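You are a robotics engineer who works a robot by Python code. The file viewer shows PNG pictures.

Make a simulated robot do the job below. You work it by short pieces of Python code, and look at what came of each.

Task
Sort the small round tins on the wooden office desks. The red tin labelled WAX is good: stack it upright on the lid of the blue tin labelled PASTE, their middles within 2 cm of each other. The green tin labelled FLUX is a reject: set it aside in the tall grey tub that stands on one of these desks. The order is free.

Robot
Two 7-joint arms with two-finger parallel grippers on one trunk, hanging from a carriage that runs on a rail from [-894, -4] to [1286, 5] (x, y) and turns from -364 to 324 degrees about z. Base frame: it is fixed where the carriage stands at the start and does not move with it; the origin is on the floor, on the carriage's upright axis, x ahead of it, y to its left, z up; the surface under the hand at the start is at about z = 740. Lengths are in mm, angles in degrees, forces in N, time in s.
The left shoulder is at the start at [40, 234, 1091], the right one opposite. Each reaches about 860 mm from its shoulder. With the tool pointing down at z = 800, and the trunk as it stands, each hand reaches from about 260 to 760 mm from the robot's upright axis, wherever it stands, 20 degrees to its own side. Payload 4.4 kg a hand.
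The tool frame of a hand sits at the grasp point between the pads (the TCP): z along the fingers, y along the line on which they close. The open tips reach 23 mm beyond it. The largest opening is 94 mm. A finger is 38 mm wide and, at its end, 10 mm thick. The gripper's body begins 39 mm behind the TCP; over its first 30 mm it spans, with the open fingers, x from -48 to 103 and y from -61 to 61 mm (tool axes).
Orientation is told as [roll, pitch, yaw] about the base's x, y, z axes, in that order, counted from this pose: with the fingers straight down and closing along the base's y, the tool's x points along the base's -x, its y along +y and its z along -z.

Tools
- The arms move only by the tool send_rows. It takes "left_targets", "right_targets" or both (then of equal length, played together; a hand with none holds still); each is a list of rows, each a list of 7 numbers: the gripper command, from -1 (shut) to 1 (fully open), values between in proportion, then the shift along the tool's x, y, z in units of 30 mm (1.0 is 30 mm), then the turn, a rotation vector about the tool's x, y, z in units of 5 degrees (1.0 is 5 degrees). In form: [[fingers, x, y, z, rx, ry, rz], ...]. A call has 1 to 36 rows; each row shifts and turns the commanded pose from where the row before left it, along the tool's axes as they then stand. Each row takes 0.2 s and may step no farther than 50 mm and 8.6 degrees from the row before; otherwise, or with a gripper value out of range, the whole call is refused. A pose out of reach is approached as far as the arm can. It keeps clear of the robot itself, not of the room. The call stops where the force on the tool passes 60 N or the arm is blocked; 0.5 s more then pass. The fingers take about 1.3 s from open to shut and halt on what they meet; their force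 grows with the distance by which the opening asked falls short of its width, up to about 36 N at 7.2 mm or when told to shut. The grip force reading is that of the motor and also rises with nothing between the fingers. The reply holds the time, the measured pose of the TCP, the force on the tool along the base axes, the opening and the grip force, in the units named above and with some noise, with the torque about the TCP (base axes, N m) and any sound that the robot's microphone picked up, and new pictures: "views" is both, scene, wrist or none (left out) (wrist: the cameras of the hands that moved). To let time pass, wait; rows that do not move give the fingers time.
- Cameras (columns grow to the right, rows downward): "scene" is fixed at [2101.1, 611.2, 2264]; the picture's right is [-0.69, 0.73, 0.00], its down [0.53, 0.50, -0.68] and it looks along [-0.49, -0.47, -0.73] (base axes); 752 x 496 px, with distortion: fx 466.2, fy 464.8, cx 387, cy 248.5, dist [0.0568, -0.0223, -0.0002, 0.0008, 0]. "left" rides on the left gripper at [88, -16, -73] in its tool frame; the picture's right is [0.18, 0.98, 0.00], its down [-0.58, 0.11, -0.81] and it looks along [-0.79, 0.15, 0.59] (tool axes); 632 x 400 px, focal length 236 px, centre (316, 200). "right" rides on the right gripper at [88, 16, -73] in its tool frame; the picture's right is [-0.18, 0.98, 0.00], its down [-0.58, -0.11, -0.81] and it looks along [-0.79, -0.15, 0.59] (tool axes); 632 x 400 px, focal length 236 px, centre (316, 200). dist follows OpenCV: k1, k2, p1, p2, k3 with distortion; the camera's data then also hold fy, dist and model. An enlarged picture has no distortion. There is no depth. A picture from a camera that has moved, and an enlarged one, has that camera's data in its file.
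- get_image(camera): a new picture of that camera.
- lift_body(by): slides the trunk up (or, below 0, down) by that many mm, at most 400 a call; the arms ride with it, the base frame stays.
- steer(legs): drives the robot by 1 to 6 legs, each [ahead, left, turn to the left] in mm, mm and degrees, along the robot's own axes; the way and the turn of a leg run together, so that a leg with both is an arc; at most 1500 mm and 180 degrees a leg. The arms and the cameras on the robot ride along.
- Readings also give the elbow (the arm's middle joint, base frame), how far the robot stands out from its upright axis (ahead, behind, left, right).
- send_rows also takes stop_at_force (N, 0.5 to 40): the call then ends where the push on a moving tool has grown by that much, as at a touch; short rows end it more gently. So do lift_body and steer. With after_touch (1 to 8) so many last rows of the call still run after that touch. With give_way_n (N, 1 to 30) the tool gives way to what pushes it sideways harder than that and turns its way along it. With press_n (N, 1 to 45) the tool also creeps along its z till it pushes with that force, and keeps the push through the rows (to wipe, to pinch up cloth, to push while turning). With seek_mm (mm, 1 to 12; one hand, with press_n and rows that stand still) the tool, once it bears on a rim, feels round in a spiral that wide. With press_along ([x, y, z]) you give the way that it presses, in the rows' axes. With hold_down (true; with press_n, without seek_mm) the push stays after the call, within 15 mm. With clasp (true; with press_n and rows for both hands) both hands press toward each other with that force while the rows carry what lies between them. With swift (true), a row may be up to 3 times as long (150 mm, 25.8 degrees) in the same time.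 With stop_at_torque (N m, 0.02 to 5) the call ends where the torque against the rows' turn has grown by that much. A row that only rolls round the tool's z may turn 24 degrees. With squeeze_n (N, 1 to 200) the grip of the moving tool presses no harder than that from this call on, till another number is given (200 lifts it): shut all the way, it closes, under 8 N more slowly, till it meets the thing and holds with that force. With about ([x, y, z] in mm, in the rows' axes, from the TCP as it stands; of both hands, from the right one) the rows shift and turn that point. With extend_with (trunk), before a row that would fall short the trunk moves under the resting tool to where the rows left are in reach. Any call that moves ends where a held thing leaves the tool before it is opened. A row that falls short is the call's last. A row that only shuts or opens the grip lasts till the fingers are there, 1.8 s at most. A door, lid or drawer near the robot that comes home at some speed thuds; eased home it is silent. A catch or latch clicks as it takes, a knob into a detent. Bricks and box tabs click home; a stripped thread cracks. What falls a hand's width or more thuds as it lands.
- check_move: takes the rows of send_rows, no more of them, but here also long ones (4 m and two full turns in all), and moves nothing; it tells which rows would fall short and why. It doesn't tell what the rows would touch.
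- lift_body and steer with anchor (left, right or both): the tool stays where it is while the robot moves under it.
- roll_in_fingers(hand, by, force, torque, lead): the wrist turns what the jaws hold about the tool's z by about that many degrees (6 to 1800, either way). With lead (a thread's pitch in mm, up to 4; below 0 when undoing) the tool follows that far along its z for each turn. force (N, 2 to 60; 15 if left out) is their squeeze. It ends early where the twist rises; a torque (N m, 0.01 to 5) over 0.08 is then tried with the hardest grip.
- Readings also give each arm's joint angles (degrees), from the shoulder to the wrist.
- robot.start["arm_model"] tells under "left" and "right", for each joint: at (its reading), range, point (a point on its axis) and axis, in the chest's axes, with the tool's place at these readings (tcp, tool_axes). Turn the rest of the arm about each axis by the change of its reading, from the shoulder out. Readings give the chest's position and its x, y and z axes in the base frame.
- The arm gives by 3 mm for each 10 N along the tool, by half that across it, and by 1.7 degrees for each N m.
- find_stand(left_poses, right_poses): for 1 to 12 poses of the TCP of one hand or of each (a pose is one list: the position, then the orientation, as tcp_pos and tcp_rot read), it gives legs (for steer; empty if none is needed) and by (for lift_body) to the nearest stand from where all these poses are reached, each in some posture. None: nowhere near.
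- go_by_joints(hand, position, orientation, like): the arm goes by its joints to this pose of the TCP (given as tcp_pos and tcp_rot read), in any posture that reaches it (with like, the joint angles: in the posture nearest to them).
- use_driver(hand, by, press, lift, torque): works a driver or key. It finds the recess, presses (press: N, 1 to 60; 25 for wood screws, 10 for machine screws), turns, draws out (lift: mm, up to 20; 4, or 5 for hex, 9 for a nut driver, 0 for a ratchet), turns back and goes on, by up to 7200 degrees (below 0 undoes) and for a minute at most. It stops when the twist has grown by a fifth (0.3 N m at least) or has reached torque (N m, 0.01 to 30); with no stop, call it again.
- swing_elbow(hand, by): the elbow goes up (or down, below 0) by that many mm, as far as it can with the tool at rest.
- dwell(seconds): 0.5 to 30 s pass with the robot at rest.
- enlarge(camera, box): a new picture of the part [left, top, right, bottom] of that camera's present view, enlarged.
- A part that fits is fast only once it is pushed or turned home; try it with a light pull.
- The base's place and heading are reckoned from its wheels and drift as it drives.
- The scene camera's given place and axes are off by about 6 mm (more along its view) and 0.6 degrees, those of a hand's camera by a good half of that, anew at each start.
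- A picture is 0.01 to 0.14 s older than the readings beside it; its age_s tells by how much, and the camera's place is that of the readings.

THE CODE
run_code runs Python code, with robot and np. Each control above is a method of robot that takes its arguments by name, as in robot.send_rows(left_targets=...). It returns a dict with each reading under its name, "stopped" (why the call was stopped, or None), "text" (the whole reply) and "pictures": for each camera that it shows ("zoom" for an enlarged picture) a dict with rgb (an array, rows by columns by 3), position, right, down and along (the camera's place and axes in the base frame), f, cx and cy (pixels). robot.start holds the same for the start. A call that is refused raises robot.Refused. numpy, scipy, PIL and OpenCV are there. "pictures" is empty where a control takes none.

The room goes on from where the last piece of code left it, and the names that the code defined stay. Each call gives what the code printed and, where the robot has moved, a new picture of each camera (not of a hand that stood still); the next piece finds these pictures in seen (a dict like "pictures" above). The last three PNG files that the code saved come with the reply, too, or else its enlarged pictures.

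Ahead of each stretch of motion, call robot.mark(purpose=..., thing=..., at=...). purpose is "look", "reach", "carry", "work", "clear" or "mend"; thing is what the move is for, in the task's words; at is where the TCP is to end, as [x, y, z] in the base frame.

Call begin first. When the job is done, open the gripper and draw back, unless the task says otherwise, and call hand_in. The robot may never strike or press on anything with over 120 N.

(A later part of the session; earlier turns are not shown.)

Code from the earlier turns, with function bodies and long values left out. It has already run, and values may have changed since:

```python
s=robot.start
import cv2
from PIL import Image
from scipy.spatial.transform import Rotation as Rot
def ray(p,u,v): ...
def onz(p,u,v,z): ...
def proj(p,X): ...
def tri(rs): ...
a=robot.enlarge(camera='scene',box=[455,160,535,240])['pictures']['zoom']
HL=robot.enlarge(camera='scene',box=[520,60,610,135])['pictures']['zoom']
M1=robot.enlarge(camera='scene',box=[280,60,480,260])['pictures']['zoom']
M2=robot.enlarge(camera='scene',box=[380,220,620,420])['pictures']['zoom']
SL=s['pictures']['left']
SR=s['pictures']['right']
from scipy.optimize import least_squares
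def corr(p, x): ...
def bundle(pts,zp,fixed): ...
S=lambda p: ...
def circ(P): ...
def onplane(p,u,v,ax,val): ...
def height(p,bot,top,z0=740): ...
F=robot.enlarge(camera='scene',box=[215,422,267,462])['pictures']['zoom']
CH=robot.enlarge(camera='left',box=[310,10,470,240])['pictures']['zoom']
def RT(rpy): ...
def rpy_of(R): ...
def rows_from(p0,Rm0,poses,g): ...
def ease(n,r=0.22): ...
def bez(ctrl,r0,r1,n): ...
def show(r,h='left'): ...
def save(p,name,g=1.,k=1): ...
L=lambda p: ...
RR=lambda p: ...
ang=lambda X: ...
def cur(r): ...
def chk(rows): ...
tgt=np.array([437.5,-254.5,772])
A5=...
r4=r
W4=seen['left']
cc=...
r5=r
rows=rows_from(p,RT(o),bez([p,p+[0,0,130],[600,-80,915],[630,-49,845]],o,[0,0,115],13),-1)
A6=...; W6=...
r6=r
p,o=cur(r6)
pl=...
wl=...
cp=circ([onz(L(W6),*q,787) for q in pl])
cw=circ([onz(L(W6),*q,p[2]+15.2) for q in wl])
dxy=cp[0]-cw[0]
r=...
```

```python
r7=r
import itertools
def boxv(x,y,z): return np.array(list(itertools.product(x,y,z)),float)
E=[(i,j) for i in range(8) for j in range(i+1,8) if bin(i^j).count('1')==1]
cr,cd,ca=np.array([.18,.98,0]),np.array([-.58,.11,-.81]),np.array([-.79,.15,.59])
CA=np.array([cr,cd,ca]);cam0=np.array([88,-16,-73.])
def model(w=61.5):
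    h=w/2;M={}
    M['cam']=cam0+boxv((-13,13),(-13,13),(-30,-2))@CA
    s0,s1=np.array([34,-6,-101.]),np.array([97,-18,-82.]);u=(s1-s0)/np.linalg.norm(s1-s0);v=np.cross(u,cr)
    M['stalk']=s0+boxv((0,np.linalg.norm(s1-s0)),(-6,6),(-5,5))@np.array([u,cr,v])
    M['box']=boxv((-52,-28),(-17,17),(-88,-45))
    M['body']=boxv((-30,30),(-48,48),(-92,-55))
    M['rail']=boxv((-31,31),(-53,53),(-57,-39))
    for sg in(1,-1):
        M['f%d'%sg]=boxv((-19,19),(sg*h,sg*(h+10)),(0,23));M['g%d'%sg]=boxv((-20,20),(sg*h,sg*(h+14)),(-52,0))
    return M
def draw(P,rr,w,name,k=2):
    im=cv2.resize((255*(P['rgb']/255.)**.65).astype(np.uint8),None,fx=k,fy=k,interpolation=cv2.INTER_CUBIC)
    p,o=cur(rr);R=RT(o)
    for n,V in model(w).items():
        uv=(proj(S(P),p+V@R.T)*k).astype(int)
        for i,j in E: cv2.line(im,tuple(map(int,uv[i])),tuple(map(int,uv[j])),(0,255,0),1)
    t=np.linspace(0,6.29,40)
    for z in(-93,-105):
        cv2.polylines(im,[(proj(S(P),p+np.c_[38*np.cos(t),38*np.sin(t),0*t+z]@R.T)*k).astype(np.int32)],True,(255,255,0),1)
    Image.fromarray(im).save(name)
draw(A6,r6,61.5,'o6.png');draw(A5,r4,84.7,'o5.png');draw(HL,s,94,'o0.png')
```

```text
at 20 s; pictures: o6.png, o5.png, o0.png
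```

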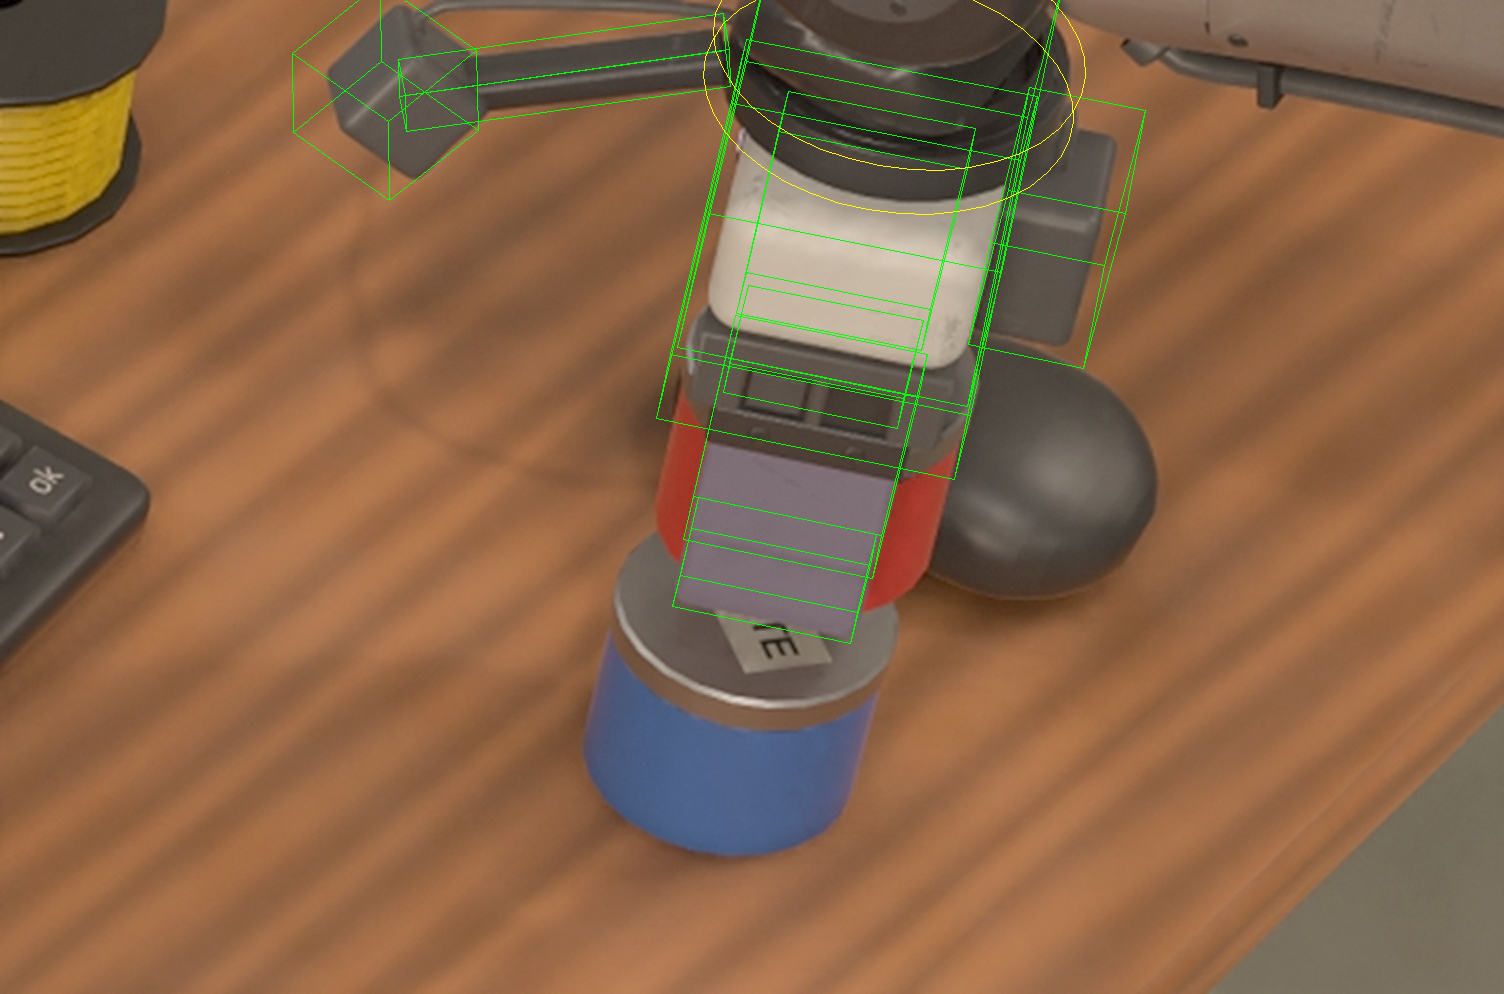

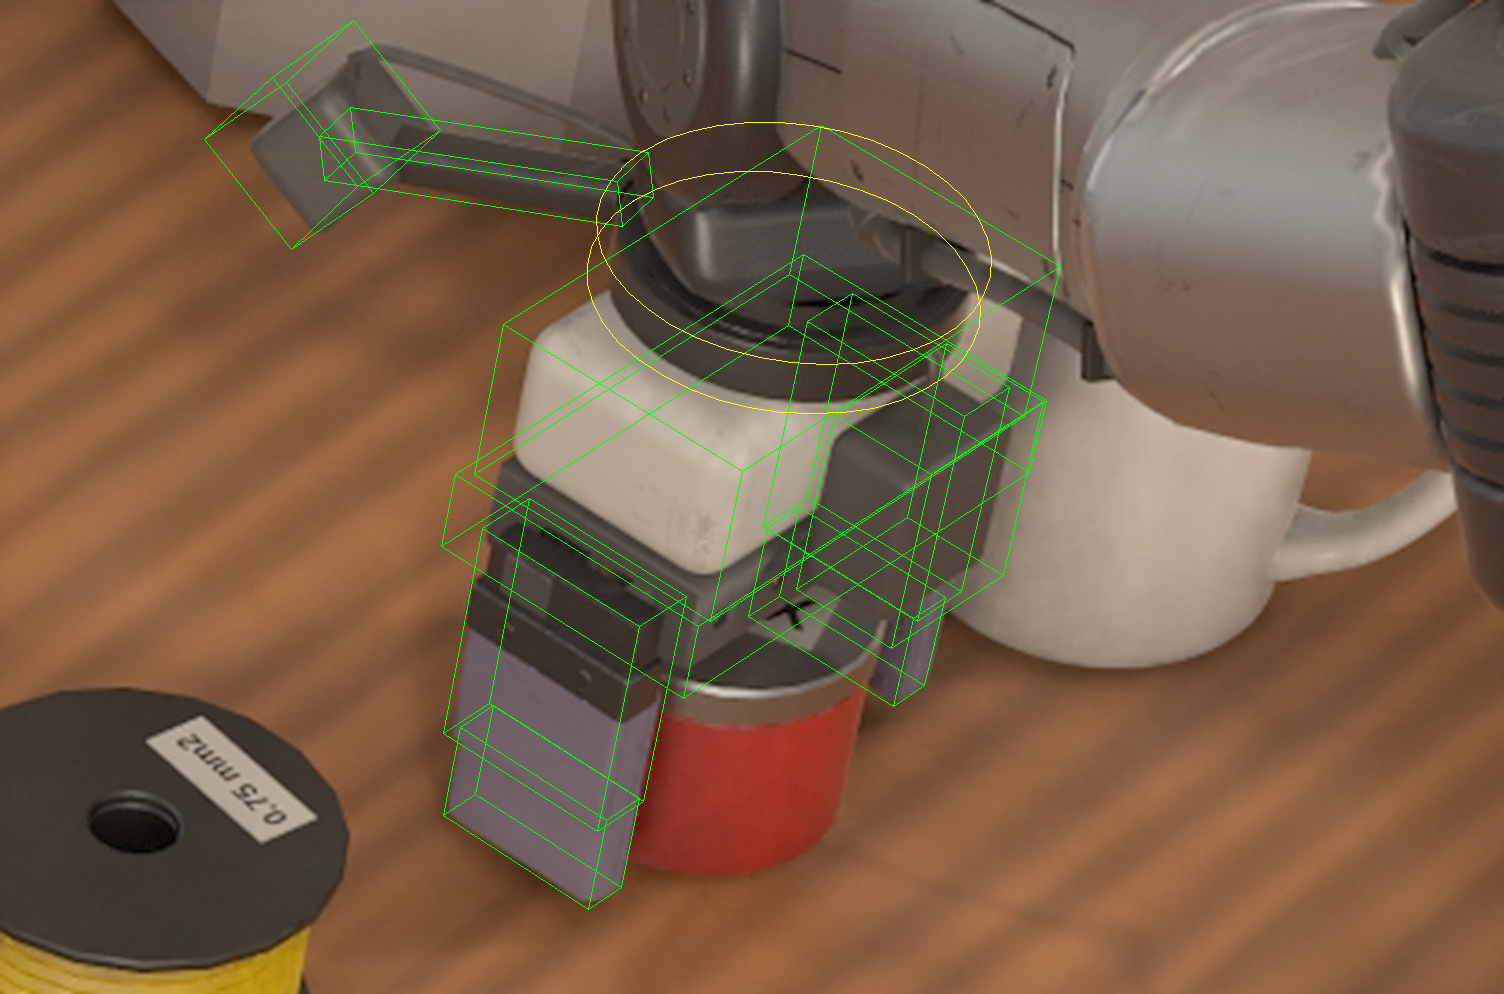

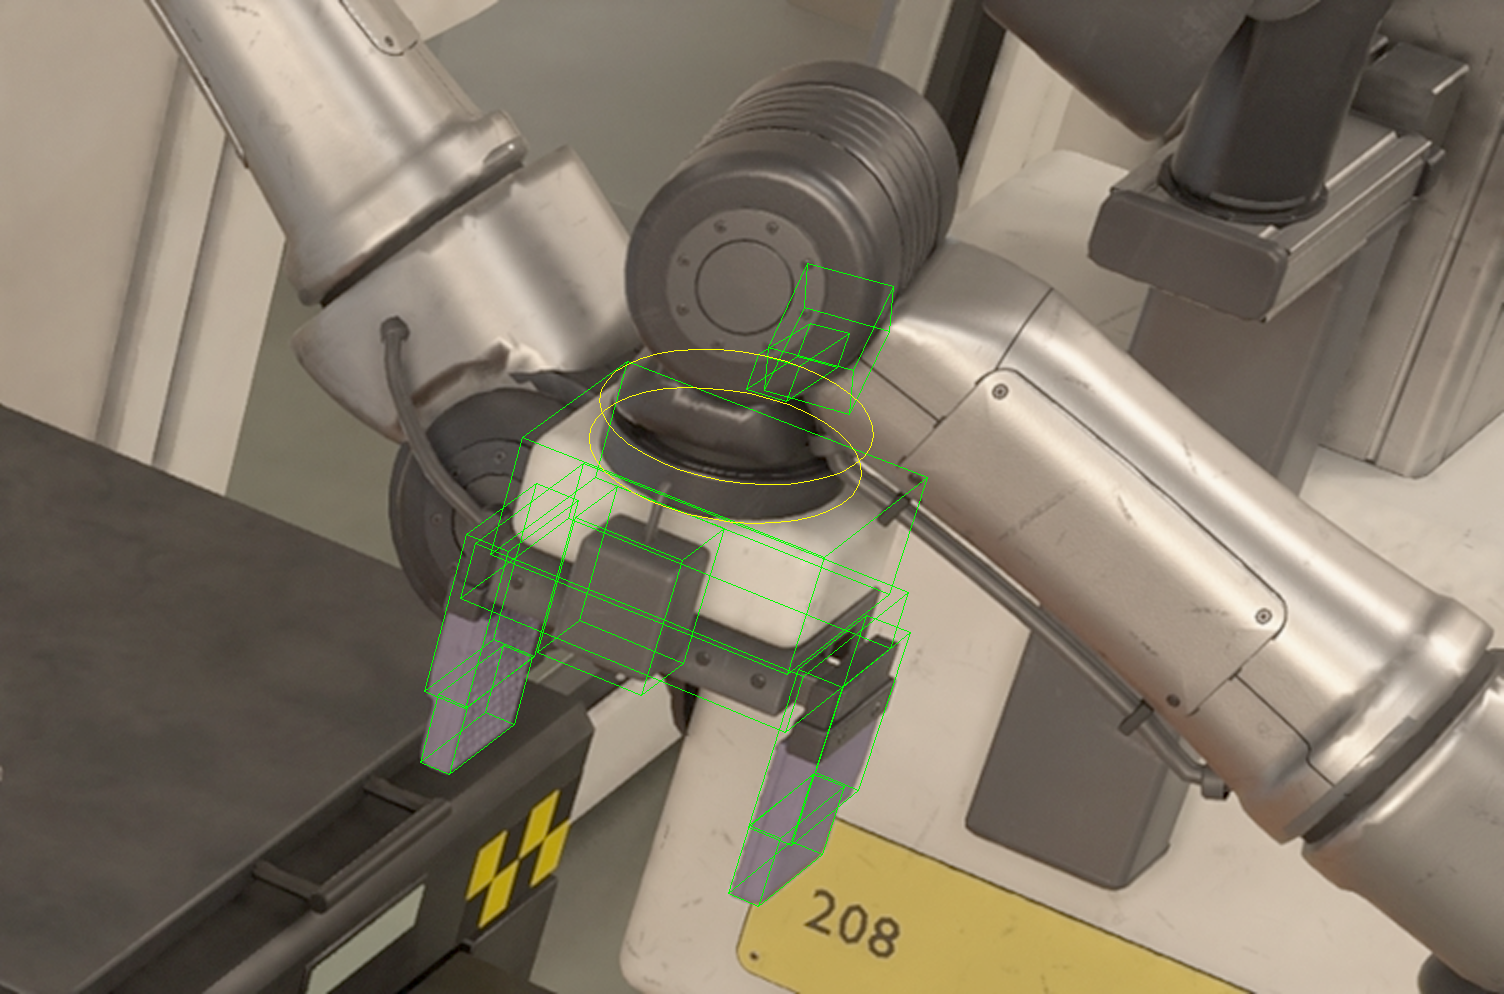

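```python
p,o=cur(r7)
up=[(p+[0,0,dz],RT(o)) for dz in (8,28,55)]
ctrl=[p+[0,0,55],p+[0,0,125],[720,-75,950],[800,-97,945]]
def bez2(ctrl,r0,r1,us):
    from math import comb
    ctrl=np.array(ctrl,float);k=len(ctrl)-1;t=np.linspace(0,1,400)
    P=sum(comb(k,i)*((1-t)**(k-i)*t**i)[:,None]*ctrl[i] for i in range(k+1))
    Ln=np.r_[0,np.cumsum(np.linalg.norm(np.diff(P,axis=0),axis=1))];Ln/=Ln[-1]
    return [(np.array([np.interp(u,Ln,P[:,j]) for j in range(3)]),RT(np.array(r0)+(np.array(r1)-np.array(r0))*u)) for u in us]
v=np.array([1,1,1,1,1,1,1,.7,.3]);poses=up+bez2(ctrl,o,[0,33,150],np.cumsum(v)/v.sum())
rows=[[.9,0,0,0,0,0,0]]+rows_from(p,RT(o),poses,.9)
if chk(rows):
    robot.mark(purpose='clear',thing='red tin labelled WAX',at=[800,-97,945])
    r=robot.send_rows(left_targets=rows);show(r)
    A8=robot.enlarge(camera='scene',box=[472,192,532,240])['pictures']['zoom']
```

```text
max step 27.0 6.004951604983459
every row is in reach
stopped None
  t 23.9
  left_tcp_pos [799.6, -95.7, 944.3]
  left_tcp_rot [0.1, 32.8, 150.1]
  left_ft_force [0.1, 0.2, -0.2]
  left_grip_width 89.7
  left_gripper_force 0.0
  left_joint angles [101.4, 88.6, -103.5, 95.4, -111.5, 62.3, 42.6]
  left_elbow [565.6, 232.8, 1092.2]
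  right_tcp_pos [-201.9, -521.0, 1251.5]
  robot x, y, heading [-1.2, 1.6, -60.1]
  chest position [0.2, -0.1, 1091.9]
at 24 s; pictures: scene, left, 055_zoom.png
```

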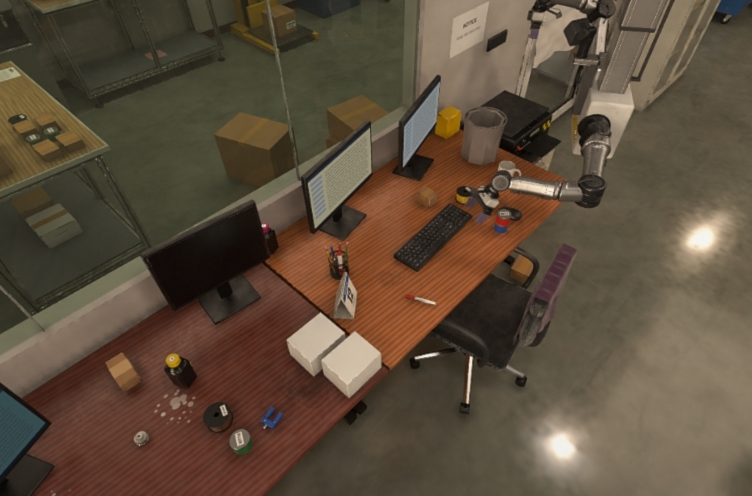

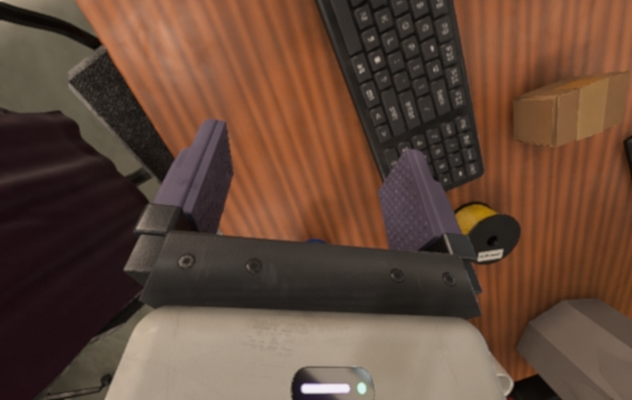

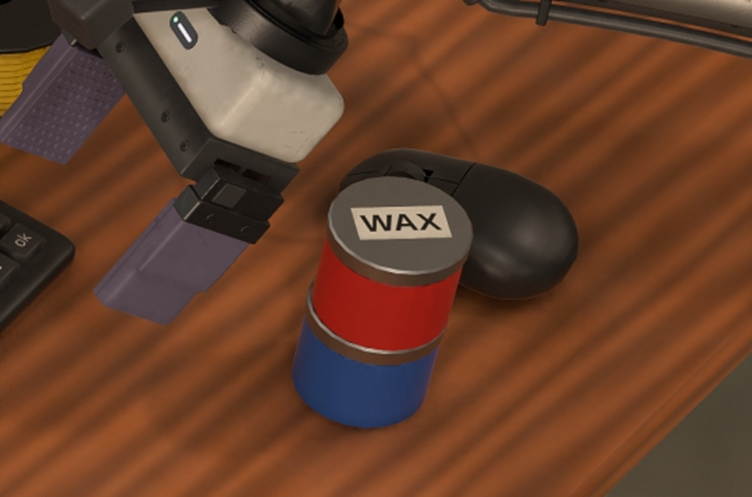

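```python
r8=r
m2=tri([ray(S(M1),186,293),ray(L(SL),118,309)]);print('mon2 top',m2)
# chair's top edge: plane through the scene camera, cut by hand-camera rays
o_,d_1=ray(S(M2),532,60);_,d_2=ray(S(M2),460,192);n=np.cross(d_1,d_2)
zs=[]
for P,q in((RR(SR),(596,205)),(RR(SR),(625,195)),(L(CH),(385,243))):
    oo,dd=ray(P,*q);X=oo+dd*((o_-oo)@n)/(dd@n);print('chair',X);zs.append(X[2])
print('stack',onz(S(A8),400,222,836),onz(S(a),420.5,381,789))
FX=onz(S(F),355,210,788);print('flux',FX)
def leg(r,X):
    x,y,h=r['robot x, y, heading'];d=np.array([X-x,(X-x)*9/2180]);h=np.radians(h)
    return [float(d[0]*np.cos(h)+d[1]*np.sin(h)),float(-d[0]*np.sin(h)+d[1]*np.cos(h)),0]
if m2[0][2]<1190 and max(zs)<990:
    robot.mark(purpose='reach',thing='green tin labelled FLUX',at=[2008,-97,796])
    r=robot.steer(legs=[leg(r8,1205)]);show(r)
```

```text
mon2 top (array([1316. , -541.3, 1158.7]), [np.float64(7.826799052422902), np.float64(7.826799052422627)])
chair [973.5 301.7 920.5]
chair [881.3 287.6 950.6]
chair [634.3 244.  960.5]
stack [626.5 -50.1 836. ] [629.  -49.7 789. ]
flux [2008.5  -97.   788. ]
stopped None
  t 30.4
  left_tcp_pos [1991.5, -106.1, 945.2]
  left_tcp_rot [0.0, 32.8, 149.0]
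  left_ft_force [-0.5, 0.5, -0.8]
  left_grip_width 89.7
  left_gripper_force 0.1
  left_joint angles [101.4, 88.6, -103.5, 95.3, -111.4, 62.3, 42.5]
  left_elbow [1766.1, 230.6, 1092.8]
  right_tcp_pos [979.7, -512.5, 1250.8]
  robot x, y, heading [1191.7, 4.4, -60.9]
  chest position [1191.9, 4.9, 1090.9]
at 30 s; pictures: scene, right, left
```

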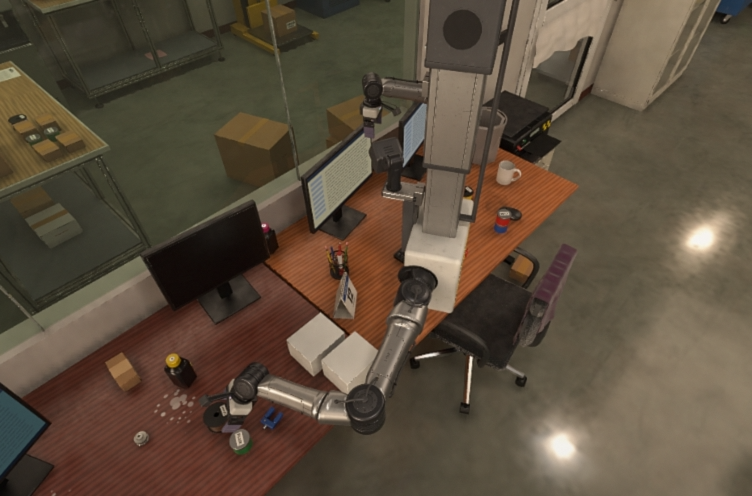

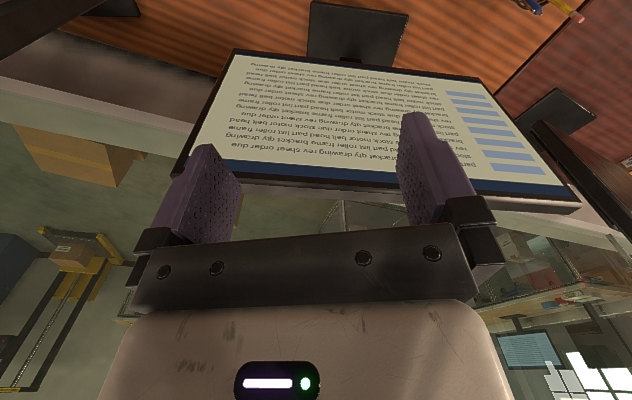

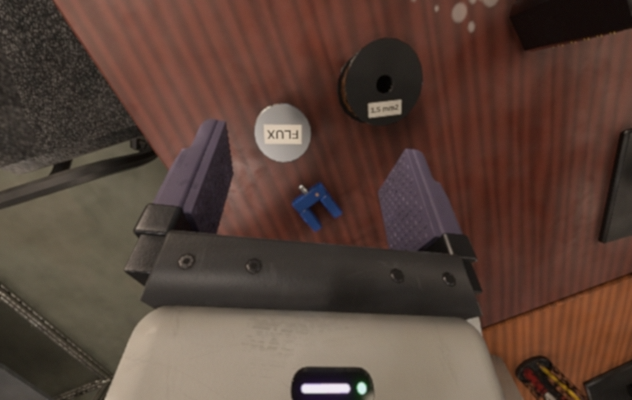

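```python
r9=r;F9=seen['left']
FL=robot.enlarge(camera='left',box=[228,95,338,170])['pictures']['zoom']
FS=robot.enlarge(camera='scene',box=[190,355,330,462])['pictures']['zoom']
save(FL,'fl.png',1,2);draw(FS,r9,89.7,'fs.png')
print(tri([ray(L(F9),282.5,134),ray(S(F),355,210)]),onz(L(F9),282.5,134,788),onz(L(F9),384,84,790))
```

```text
(array([2011.5,  -92.3,  797.4]), [np.float64(2.4202932397925276), np.float64(2.4202932397919343)]) [2013.2  -91.5  788. ] [2018.6 -209.2  790. ]
at 30 s; pictures: fl.png, fs.png
```

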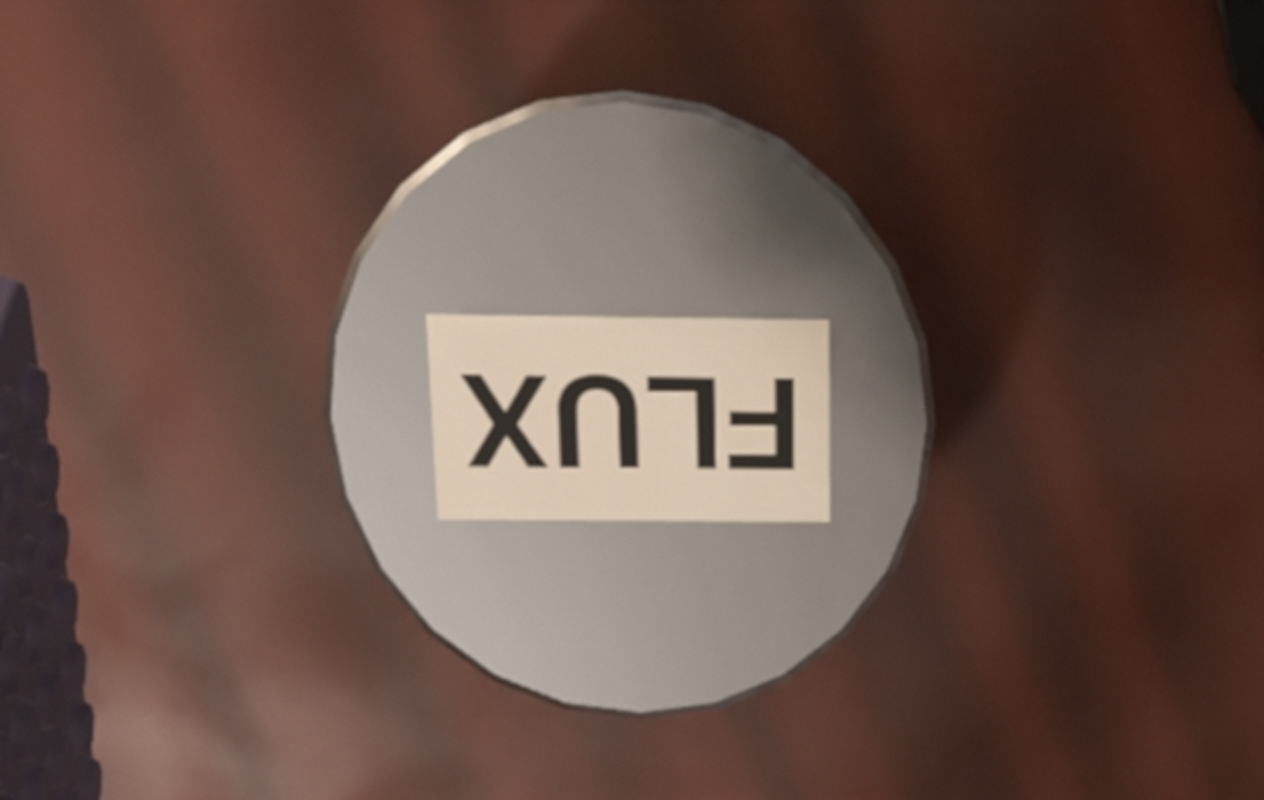

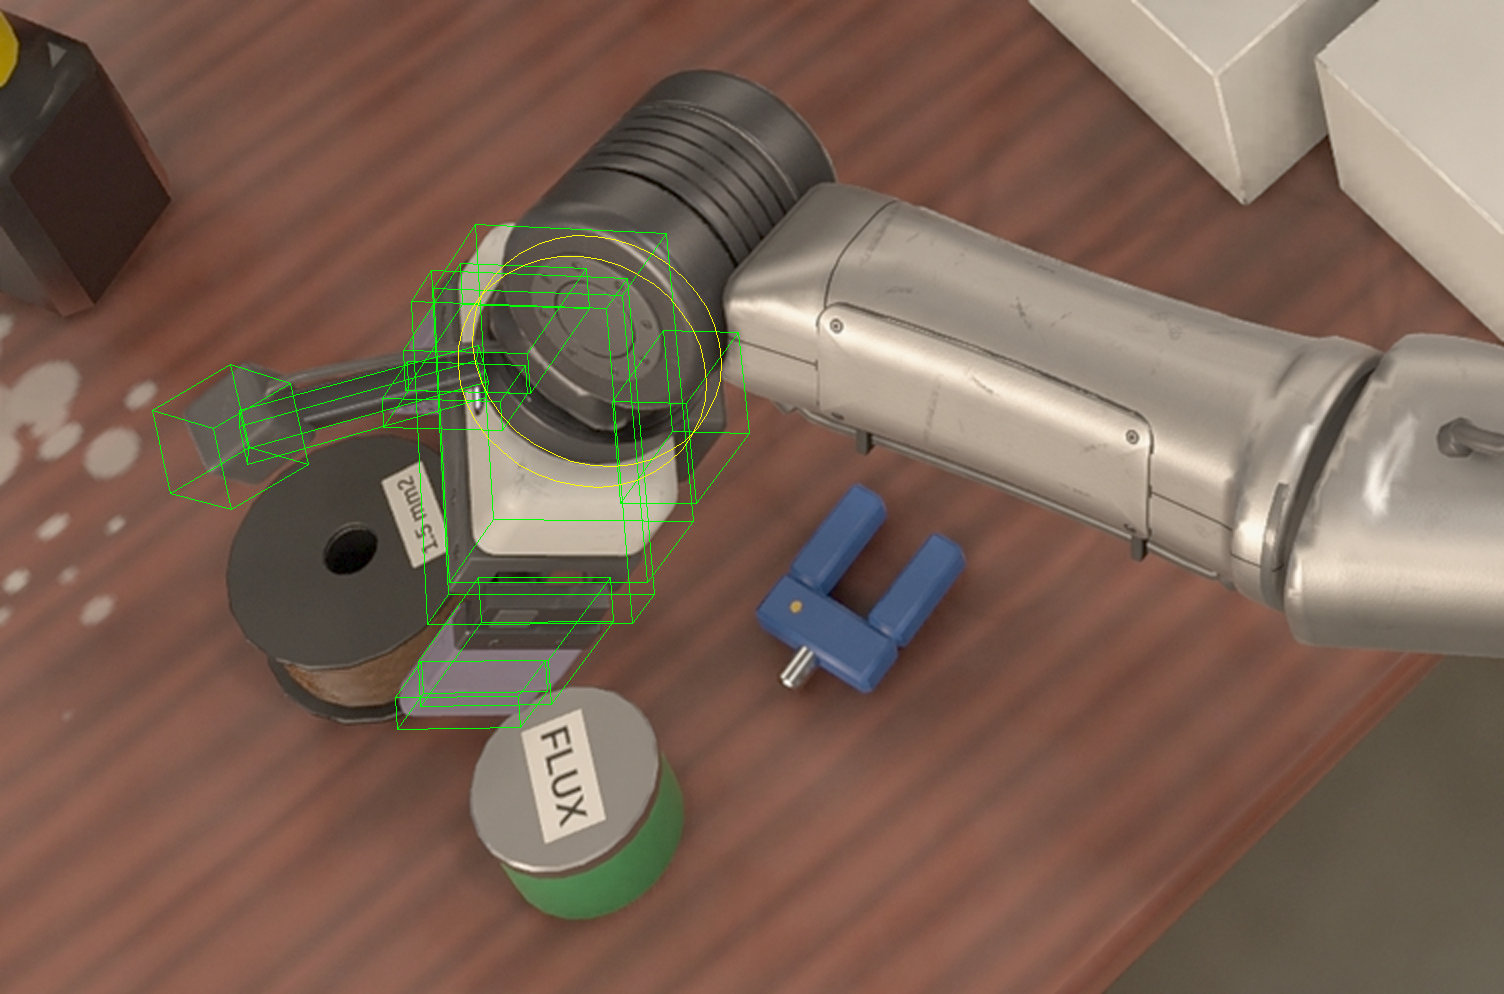

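```python
fo=np.array([(622,90),(708,104),(786,140),(848,195),(895,262),(925,338),(935,420),(921,500),(892,571),(845,634),(786,679),(716,706),(641,716),(563,706),(493,678),(429,632),(379,571),(344,498),(328,418),(331,335),(355,256),(398,187),(461,134),(537,101)])/2
for z in (780,786,792): print(z,circ([onz(L(FL),*q,z) for q in fo]))
fc=circ([onz(L(FL),*q,786) for q in fo])[0]
p,o=cur(r9);tg=np.r_[fc,795.]
rows=rows_from(p,RT(o),bez([p,tg+[0,0,80],tg],o,[0,33,149],7),.9)
if chk(rows):
    robot.mark(purpose='reach',thing='green tin labelled FLUX',at=list(map(float,tg)))
    r=robot.send_rows(left_targets=rows);show(r)
    FL2=robot.enlarge(camera='left',box=[170,90,460,270])['pictures']['zoom']
    FS2=robot.enlarge(camera='scene',box=[200,385,310,465])['pictures']['zoom']
    save(FL2,'fl.png',.8,2);save(FS2,'fs.png')
```

```text
780 (array([2012.3,  -91.5]), np.float64(31.51144879997432), np.float64(0.11403781950019667))
786 (array([2012.7,  -92. ]), np.float64(30.820381782398474), np.float64(0.1115368943184995))
792 (array([2013.2,  -92.4]), np.float64(30.129314764709395), np.float64(0.10903596913683236))
max step 25.73672465685742 0.03361711416722476
every row is in reach
stopped None
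  t 32.1
  left_tcp_pos [2013.6, -92.4, 793.8]
  left_tcp_rot [0.1, 32.8, 149.0]
  left_ft_force [0.3, 0.1, 0.0]
  left_grip_width 89.7
  left_gripper_force 0.1
  left_joint angles [84.2, 82.9, -110.9, 84.5, -115.4, 37.8, 49.4]
  left_elbow [1775.6, 194.4, 1075.2]
  right_tcp_pos [979.7, -512.7, 1251.0]
  robot x, y, heading [1191.8, 4.4, -60.9]
  chest position [1191.8, 4.7, 1091.0]
at 32 s; pictures: scene, left, fl.png, fs.png
```

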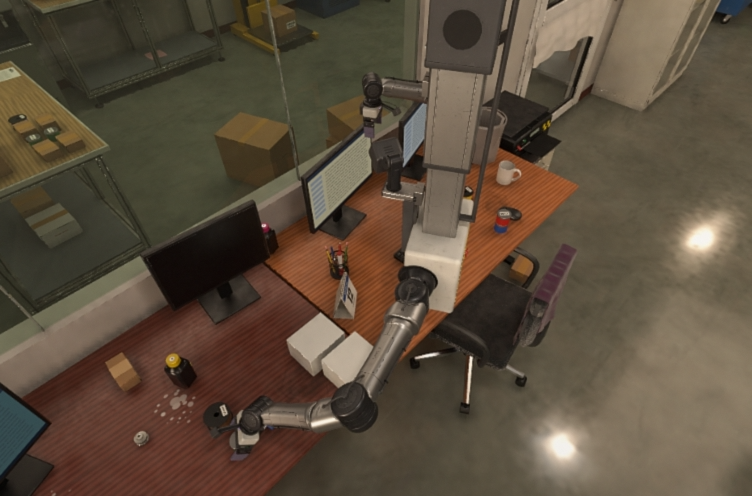

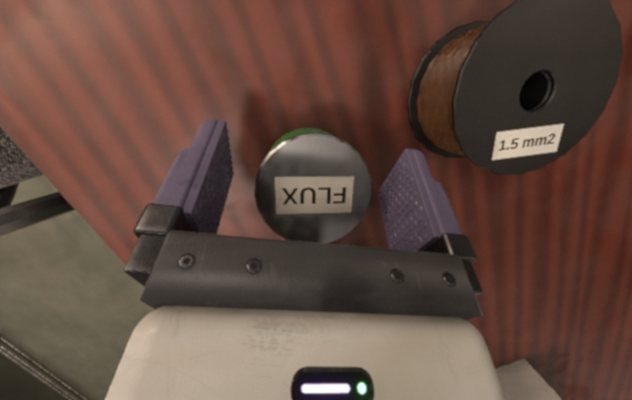

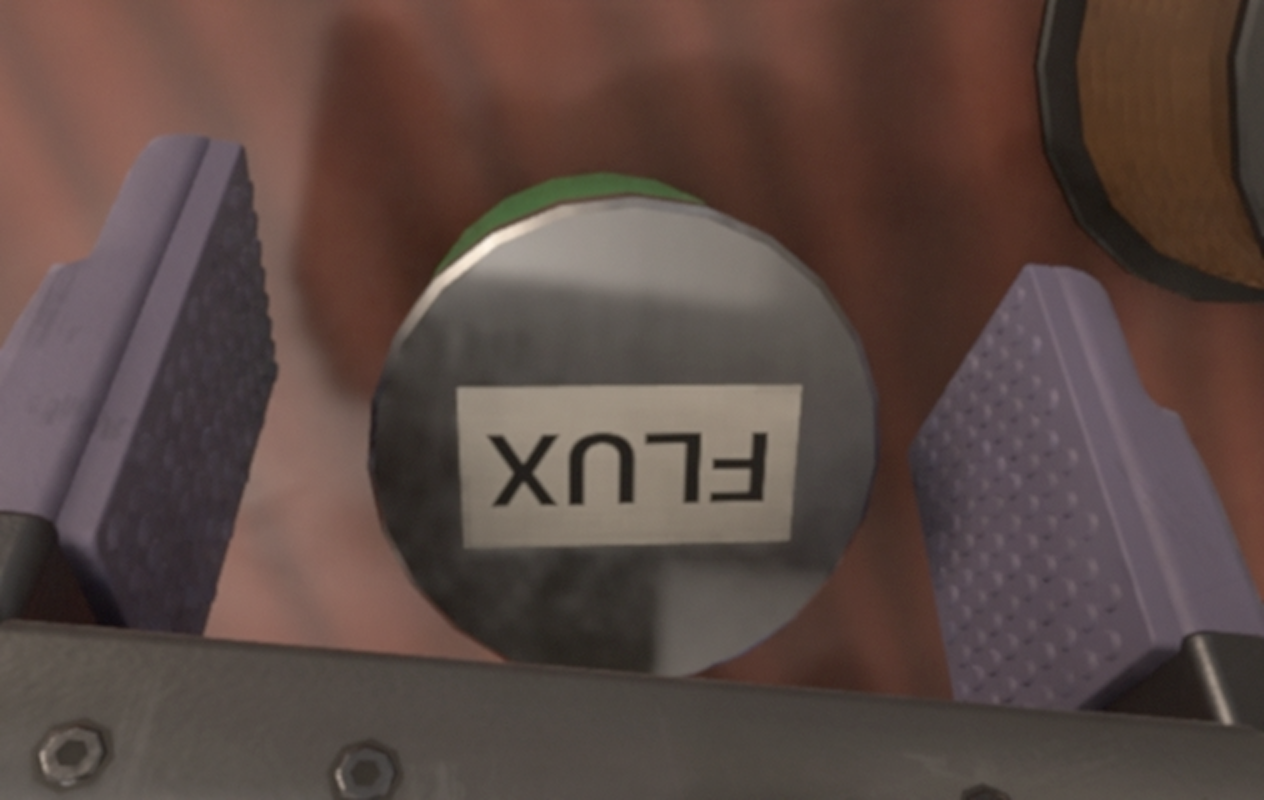

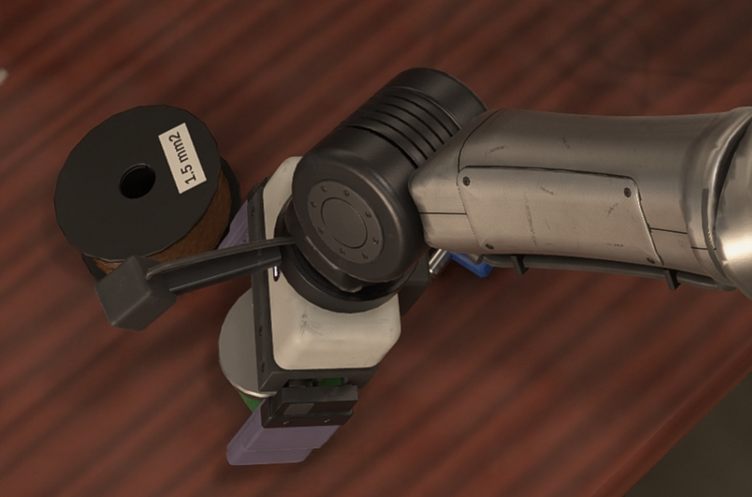

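```python
r10=r
fo2=np.array([(367,455),(373,390),(396,328),(436,273),(492,231),(560,204),(633,195),(705,205),(770,237),(823,282),(860,340),(878,402),(876,466),(857,527),(820,583),(772,630),(715,663),(455,625),(410,574),(380,516)])/2
for z in (783,786,789): print(z,circ([onz(L(FL2),*q,z) for q in fo2]))
robot.mark(purpose='reach',thing='green tin labelled FLUX',at=list(map(float,tg)))
r=robot.send_rows(left_targets=[[-1,0,0,0,0,0,0]],squeeze_n=20);show(r)
```

```text
783 (array([2011.2,  -91.7]), np.float64(31.463531733065814), np.float64(0.16367503423796934))
786 (array([2012.3,  -91.9]), np.float64(30.6682092198717), np.float64(0.15953772248695847))
789 (array([2013.4,  -92. ]), np.float64(29.87288670681505), np.float64(0.15540041073593))
stopped None
  t 34.0
  left_tcp_pos [2013.7, -93.4, 792.4]
  left_tcp_rot [0.1, 32.9, 149.1]
  left_ft_force [-0.3, -0.4, 0.4]
  left_grip_width 61.0
  left_gripper_force 17.7
  left_joint angles [84.3, 82.9, -110.7, 84.5, -115.3, 37.9, 49.3]
  left_elbow [1775.6, 194.4, 1075.2]
  right_tcp_pos [979.8, -512.7, 1250.9]
  robot x, y, heading [1191.8, 4.4, -60.9]
  chest position [1191.9, 4.7, 1090.9]
at 34 s; pictures: scene, left
```

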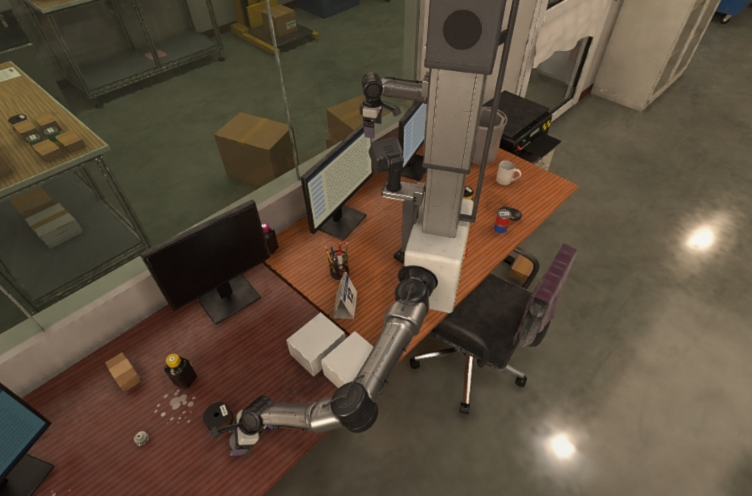

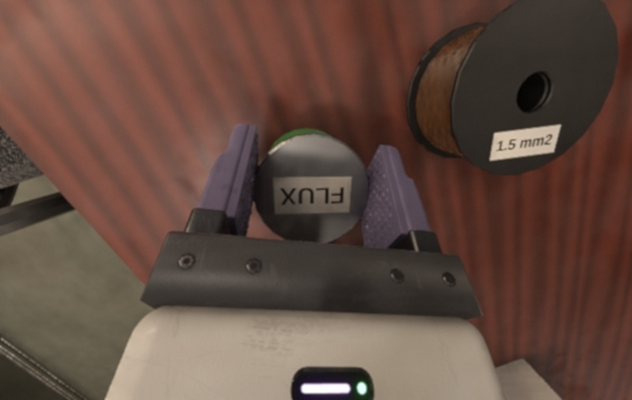

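```python
r11=r;F11=seen['left']
AM=s['arm_model']['left'];q0=np.array(AM['at']);PTs=np.array(AM['point']);AX=np.array(AM['axis']);RG=np.array(AM['range'])
def fk(q):
    R=np.eye(3);t=np.zeros(3);P=[];A=[]
    for i in range(7):
        P.append(R@PTs[i]+t);A.append(R@AX[i])
        Ri=Rot.from_rotvec(AX[i]/np.linalg.norm(AX[i])*np.radians(q[i]-q0[i])).as_matrix()
        t=t+R@(PTs[i]-Ri@PTs[i]);R=R@Ri
    return R@np.array(AM['tcp'])+t,R@np.array(AM['tool_axes']).T,np.array(P),np.array(A)
def ik(p,R,ch,h,qs):
    H=Rot.from_euler('z',h,degrees=True).as_matrix();pc=H.T@(p-ch);Rc=H.T@R
    def f(q):
        a_,b_,_,_=fk(q);return np.r_[a_-pc,3*Rot.from_matrix(b_.T@Rc).as_rotvec(degrees=True),.02*(q-qs)]
    o=least_squares(f,np.clip(qs,RG[:,0]+.1,RG[:,1]-.1),bounds=(RG[:,0],RG[:,1]));_,_,P,A=fk(o.x)
    return o.x,np.linalg.norm(o.fun[:6]),ch+P@H.T,A@H.T
def grid(x,y,z,st=5):
    g=[np.linspace(min(a_),max(a_),max(2,int(abs(a_[1]-a_[0])/st)+1)) for a_ in(x,y,z)]
    G_=np.array(list(itertools.product(*g)));m=np.zeros(len(G_),int)
    for j in range(3): m+=(G_[:,j]==g[j][0])|(G_[:,j]==g[j][-1])
    return G_[m>=1]
def cyl(c0,c1,rad,n=28):
    c0,c1=np.array(c0,float),np.array(c1,float);u=c1-c0;l=np.linalg.norm(u);u/=l
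    v=np.cross(u,[.3,.5,.81]);v/=np.linalg.norm(v);w=np.cross(u,v);t=np.linspace(0,2*np.pi,n,endpoint=False)
    return np.concatenate([c0+u*x+rad*(np.outer(np.cos(t),v)+np.outer(np.sin(t),w)) for x in np.linspace(0,l,max(2,int(l/6)))])
def parts(w):
    h=w/2
    return {'cam':cam0+grid((-11,11),(-11,11),(-23,-1),3)@CA,'stalk':cyl([34,-6,-101],[95,-18,-82],5,8),'box':grid((-48,-28),(-15,15),(-86,-46)),
    'body':grid((-28,28),(-47,47),(-90,-55)),'rail':grid((-28,28),(-49,49),(-57,-39)),'flange':cyl([0,0,-90],[0,0,-130],36),
    'fing':np.concatenate([grid((-20,20),(sg*h,sg*(h+14)),(-52,23)) for sg in(1,-1)])}
PR=parts(76)
NO=np.array([[np.cos(t),np.sin(t)] for t in np.radians(22.5+45*np.arange(8))])
def sd(X,tc,zr):
    d=X[:,:2]-tc;rad=np.maximum(78.1-(d@NO.T).max(1),np.linalg.norm(d,axis=1)-113);dz=X[:,2]-zr
    return np.where((rad>0)&(dz>0),np.hypot(rad,dz),np.maximum(rad,dz)).min()
def clear(p,R,tc,zr,arm=None,tin=True):
    D={k:sd(p+V@R.T,tc,zr) for k,V in PR.items()}
    if tin: D['tin']=sd(cyl(p+[0,0,-7],p+[0,0,-54],31),tc,zr)
    if arm is not None:
        w=p-162*R[:,2];a5,a6=arm
        D['wrist']=sd(cyl(w-40*a6,w+40*a6,35),tc,zr);D['fore']=sd(cyl(w+30*a5,w+200*a5,36),tc,zr)
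    return D
from scipy.optimize import minimize
TC=np.array([226.,-459]);ZR=961
qn=np.array(r11['left_joint angles'])
for X,lift in((150,260),(50,260)):
  for yaw in (35,45,55,67):
    ch=np.array([X,0,1091.+lift]);R=RT([0,33,yaw]);e=-np.array([np.cos(np.radians(yaw)),np.sin(np.radians(yaw))])
    q=qn.copy();pa=np.array([X+822,-98,792.+lift]);pb=np.r_[TC+35*e,1040];pc_=np.r_[TC+35*e,ZR-98]
    for pp,RR_ in bez([pa,pb],[0,33,149],[0,33,yaw],6)+bez([pb,pc_],[0,33,yaw],[0,33,yaw],3): q,err,P,A=ik(pp,RR_,ch,-61,q)
    def f(xy):
        D=clear(np.r_[xy,pc_[2]],R,TC,ZR,(A[4],A[5]));return np.log(np.exp(-np.array(list(D.values()))/1.5).sum())
    o=minimize(f,pc_[:2],method='Nelder-Mead',options=dict(xatol=.3,fatol=.01))
    print(X,yaw,q,round(err,1),'elbow',P[3],'off',o.x-TC,{k:round(float(v),1) for k,v in clear(np.r_[o.x,pc_[2]],R,TC,ZR,(A[4],A[5])).items()})
```

```text
150 35 [  62.1   -5.8 -114.2   64.4 -105.6   27.8   -5.3] 0.0 elbow [ 471.9 -233.9 1166.7] off [-21.8 -14.5] {'cam': 8.6, 'stalk': 23.8, 'box': 15.5, 'body': 13.4, 'rail': 20.9, 'flange': 4.3, 'fing': 3.7, 'tin': 21.4, 'wrist': 2.4, 'fore': 21.1}
150 45 [  62.8   -6.  -115.8   66.1 -119.6   27.9   17.6] 0.0 elbow [ 471.7 -235.8 1169.8] off [-20.3 -20.2] {'cam': 7.1, 'stalk': 20.9, 'box': 18.3, 'body': 17.8, 'rail': 21.0, 'flange': 8.1, 'fing': 4.7, 'tin': 20.7, 'wrist': -1.1, 'fore': 21.6}
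150 55 [  61.8   -5.8 -114.5   67.3 -132.    31.9   35.8] 0.0 elbow [ 471.4 -232.8 1164.6] off [-17.9 -30.4] {'cam': 7.0, 'stalk': 18.1, 'box': 24.7, 'body': 19.8, 'rail': 14.4, 'flange': 13.4, 'fing': -2.7, 'tin': 12.3, 'wrist': -2.1, 'fore': 20.7}
150 67 [  60.4   -5.9 -112.9   68.1 -142.1   38.3   52.8] 0.0 elbow [ 468.5 -229.5 1157.7] off [-12.6 -29.7] {'cam': 7.5, 'stalk': 20.1, 'box': 23.1, 'body': 16.3, 'rail': 19.0, 'flange': 9.4, 'fing': -2.2, 'tin': 15.0, 'wrist': -4.5, 'fore': 19.4}
50 35 [  63.1    5.2 -111.    67.5  -95.5   28.   -21.5] 0.0 elbow [ 438.4 -207.6 1171.1] off [-21.9 -14.3] {'cam': 8.7, 'stalk': 23.9, 'box': 15.5, 'body': 13.3, 'rail': 20.8, 'flange': 4.3, 'fing': 3.8, 'tin': 21.4, 'wrist': -3.3, 'fore': 21.9}
50 45 [  65.3    4.5 -115.4   69.4 -108.7   24.4    3. ] 0.0 elbow [ 438.3 -214.1 1181.9] off [-19.1 -19.1] {'cam': 7.5, 'stalk': 21.7, 'box': 16.8, 'body': 17.3, 'rail': 21.6, 'flange': 6.6, 'fing': 6.2, 'tin': 22.2, 'wrist': 3.3, 'fore': 23.8}
50 55 [  65.     4.7 -115.2   71.  -124.3   26.5   25.7] 0.0 elbow [ 438.6 -212.9 1180. ] off [-14.5 -22. ] {'cam': 8.2, 'stalk': 21.9, 'box': 15.6, 'body': 13.5, 'rail': 20.8, 'flange': 4.4, 'fing': 3.7, 'tin': 21.4, 'wrist': -3.6, 'fore': 23.3}
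50 67 [  63.3    5.  -112.7   72.3 -137.7   32.7   45.5] 0.0 elbow [ 437.8 -208.1 1171.2] off [-12.3 -29.3] {'cam': 7.7, 'stalk': 20.3, 'box': 22.7, 'body': 16.0, 'rail': 19.2, 'flange': 9.0, 'fing': -1.9, 'tin': 15.4, 'wrist': -4.2, 'fore': 21.7}
at 34 s; pictures: none, as the robot has not moved
```

```python
PR=parts(73)
def plan(X,lift,th,yaw,D,TC=TC,ZR=ZR,h=-61):
    ch=np.array([X,0,1091.+lift]);R=RT([0,th,yaw]);e=-np.array([np.cos(np.radians(yaw)),np.sin(np.radians(yaw))])
    q=qn.copy();pa=np.array([X+822,-98,792.+lift]);pb=np.r_[TC+22*e,1040];pc_=np.r_[TC+22*e,ZR-D]
    for pp,RR_ in bez([pa,pb],[0,33,149],[0,th,yaw],5)+bez([pb,pc_],[0,th,yaw],[0,th,yaw],2): q,err,P,A=ik(pp,RR_,ch,h,q)
    def f(xy):
        D_=clear(np.r_[xy,pc_[2]],R,TC,ZR,(A[4],A[5]));D_.pop('cam');return np.log(np.exp(-np.array(list(D_.values()))/1.5).sum())
    x0=pc_[:2];o=minimize(f,x0,method='Nelder-Mead',options=dict(xatol=.3,fatol=.02,initial_simplex=[x0,x0+[4,0],x0+[0,4]]))
    print(X,th,yaw,q,'off',o.x-TC,{k:round(float(v)) for k,v in clear(np.r_[o.x,pc_[2]],R,TC,ZR,(A[4],A[5])).items()})
for X in (50,0):
  for th in (24,27,30):
    for yaw in (45,50): plan(X,260,th,yaw,96)
```

```text
50 24 45 [  65.5    4.4 -112.9   70.2 -108.5   36.     2.3] off [-12.4 -12.4] {'cam': 1, 'stalk': 14, 'box': 16, 'body': 18, 'rail': 21, 'flange': 15, 'fing': 14, 'tin': 31, 'wrist': 19, 'fore': 36}
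50 24 50 [  65.6    4.4 -113.2   70.9 -112.7   36.2   10.9] off [-12.8 -13. ] {'cam': 1, 'stalk': 13, 'box': 15, 'body': 15, 'rail': 19, 'flange': 14, 'fing': 13, 'tin': 30, 'wrist': 17, 'fore': 36}
50 27 45 [  65.4    5.3 -113.4   71.1 -109.4   32.4    2.9] off [-15.7 -15.7] {'cam': 4, 'stalk': 16, 'box': 17, 'body': 18, 'rail': 22, 'flange': 12, 'fing': 12, 'tin': 27, 'wrist': 15, 'fore': 33}
50 27 50 [  65.5    5.3 -113.8   71.8 -114.6   32.7   12.5] off [-14.1 -16.6] {'cam': 4, 'stalk': 16, 'box': 16, 'body': 16, 'rail': 21, 'flange': 11, 'fing': 10, 'tin': 26, 'wrist': 11, 'fore': 33}
50 30 45 [  65.5    6.1 -114.2   71.7 -110.1   28.6    3.7] off [-17.5 -17.4] {'cam': 7, 'stalk': 20, 'box': 17, 'body': 18, 'rail': 22, 'flange': 9, 'fing': 9, 'tin': 24, 'wrist': 10, 'fore': 29}
50 30 50 [  65.6    6.  -114.6   72.6 -116.8   29.    14.5] off [-15.1 -19.8] {'cam': 7, 'stalk': 19, 'box': 17, 'body': 17, 'rail': 20, 'flange': 9, 'fing': 7, 'tin': 23, 'wrist': 6, 'fore': 29}
0 24 45 [  66.     9.1 -112.    70.  -103.5   35.1   -5.8] off [-12.4 -12.4] {'cam': 1, 'stalk': 14, 'box': 16, 'body': 18, 'rail': 21, 'flange': 15, 'fing': 14, 'tin': 31, 'wrist': 18, 'fore': 37}
0 24 50 [  66.3    9.1 -112.6   70.8 -107.7   34.8    3. ] off [-12.8 -13. ] {'cam': 1, 'stalk': 13, 'box': 15, 'body': 15, 'rail': 19, 'flange': 14, 'fing': 13, 'tin': 30, 'wrist': 20, 'fore': 37}
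0 27 45 [  65.8   10.1 -112.2   70.7 -103.4   31.6   -6.2] off [-15.7 -15.7] {'cam': 4, 'stalk': 16, 'box': 17, 'body': 18, 'rail': 22, 'flange': 12, 'fing': 12, 'tin': 27, 'wrist': 13, 'fore': 33}
0 27 50 [  66.2   10.  -113.1   71.6 -108.7   31.2    3.8] off [-14.1 -16.6] {'cam': 4, 'stalk': 16, 'box': 16, 'body': 16, 'rail': 21, 'flange': 11, 'fing': 10, 'tin': 26, 'wrist': 15, 'fore': 34}
0 30 45 [  65.6   10.9 -112.7   71.3 -103.    28.    -6.8] off [-17.5 -17.4] {'cam': 7, 'stalk': 20, 'box': 17, 'body': 18, 'rail': 22, 'flange': 9, 'fing': 9, 'tin': 24, 'wrist': 8, 'fore': 30}
0 30 50 [  66.2   10.7 -114.    72.3 -109.6   27.3    4.7] off [-15.1 -19.3] {'cam': 7, 'stalk': 20, 'box': 17, 'body': 16, 'rail': 20, 'flange': 8, 'fing': 8, 'tin': 24, 'wrist': 9, 'fore': 30}
at 34 s; pictures: none, as the robot has not moved
```

```python
robot.mark(purpose='carry',thing='green tin labelled FLUX',at=[209,-476,865])
r=robot.lift_body(by=260);show(r)
if r['stopped'] is None and 58<r['left_grip_width']<64:
    r=robot.steer(legs=[leg(r,35)]);show(r)
```

```text
stopped None
  t 37.8
  left_tcp_pos [2012.9, -93.4, 1051.6]
  left_tcp_rot [0.1, 32.9, 149.0]
  left_ft_force [0.3, -0.4, -1.2]
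  left_grip_width 61.0
  left_gripper_force 17.4
  left_joint angles [87.1, 82.7, -114.3, 84.4, -115.2, 37.3, 49.7]
  left_elbow [1773.8, 195.3, 1335.1]
  right_tcp_pos [978.0, -512.6, 1511.0]
  robot x, y, heading [1191.8, 4.4, -60.9]
  chest position [1192.1, 3.8, 1351.7]
stopped None
  t 44.0
  left_tcp_pos [867.7, -77.1, 1052.9]
  left_tcp_rot [0.2, 32.8, 150.5]
  left_ft_force [-0.2, -0.2, -1.6]
  left_grip_width 61.0
  left_gripper_force 17.4
  left_joint angles [87.1, 82.7, -114.2, 84.4, -115.2, 37.4, 49.7]
  left_elbow [621.3, 206.4, 1332.6]
  right_tcp_pos [-156.8, -521.4, 1510.6]
  robot x, y, heading [44.8, -2.5, -60.0]
  chest position [44.1, 1.3, 1351.6]
at 44 s; pictures: scene, right, left
```

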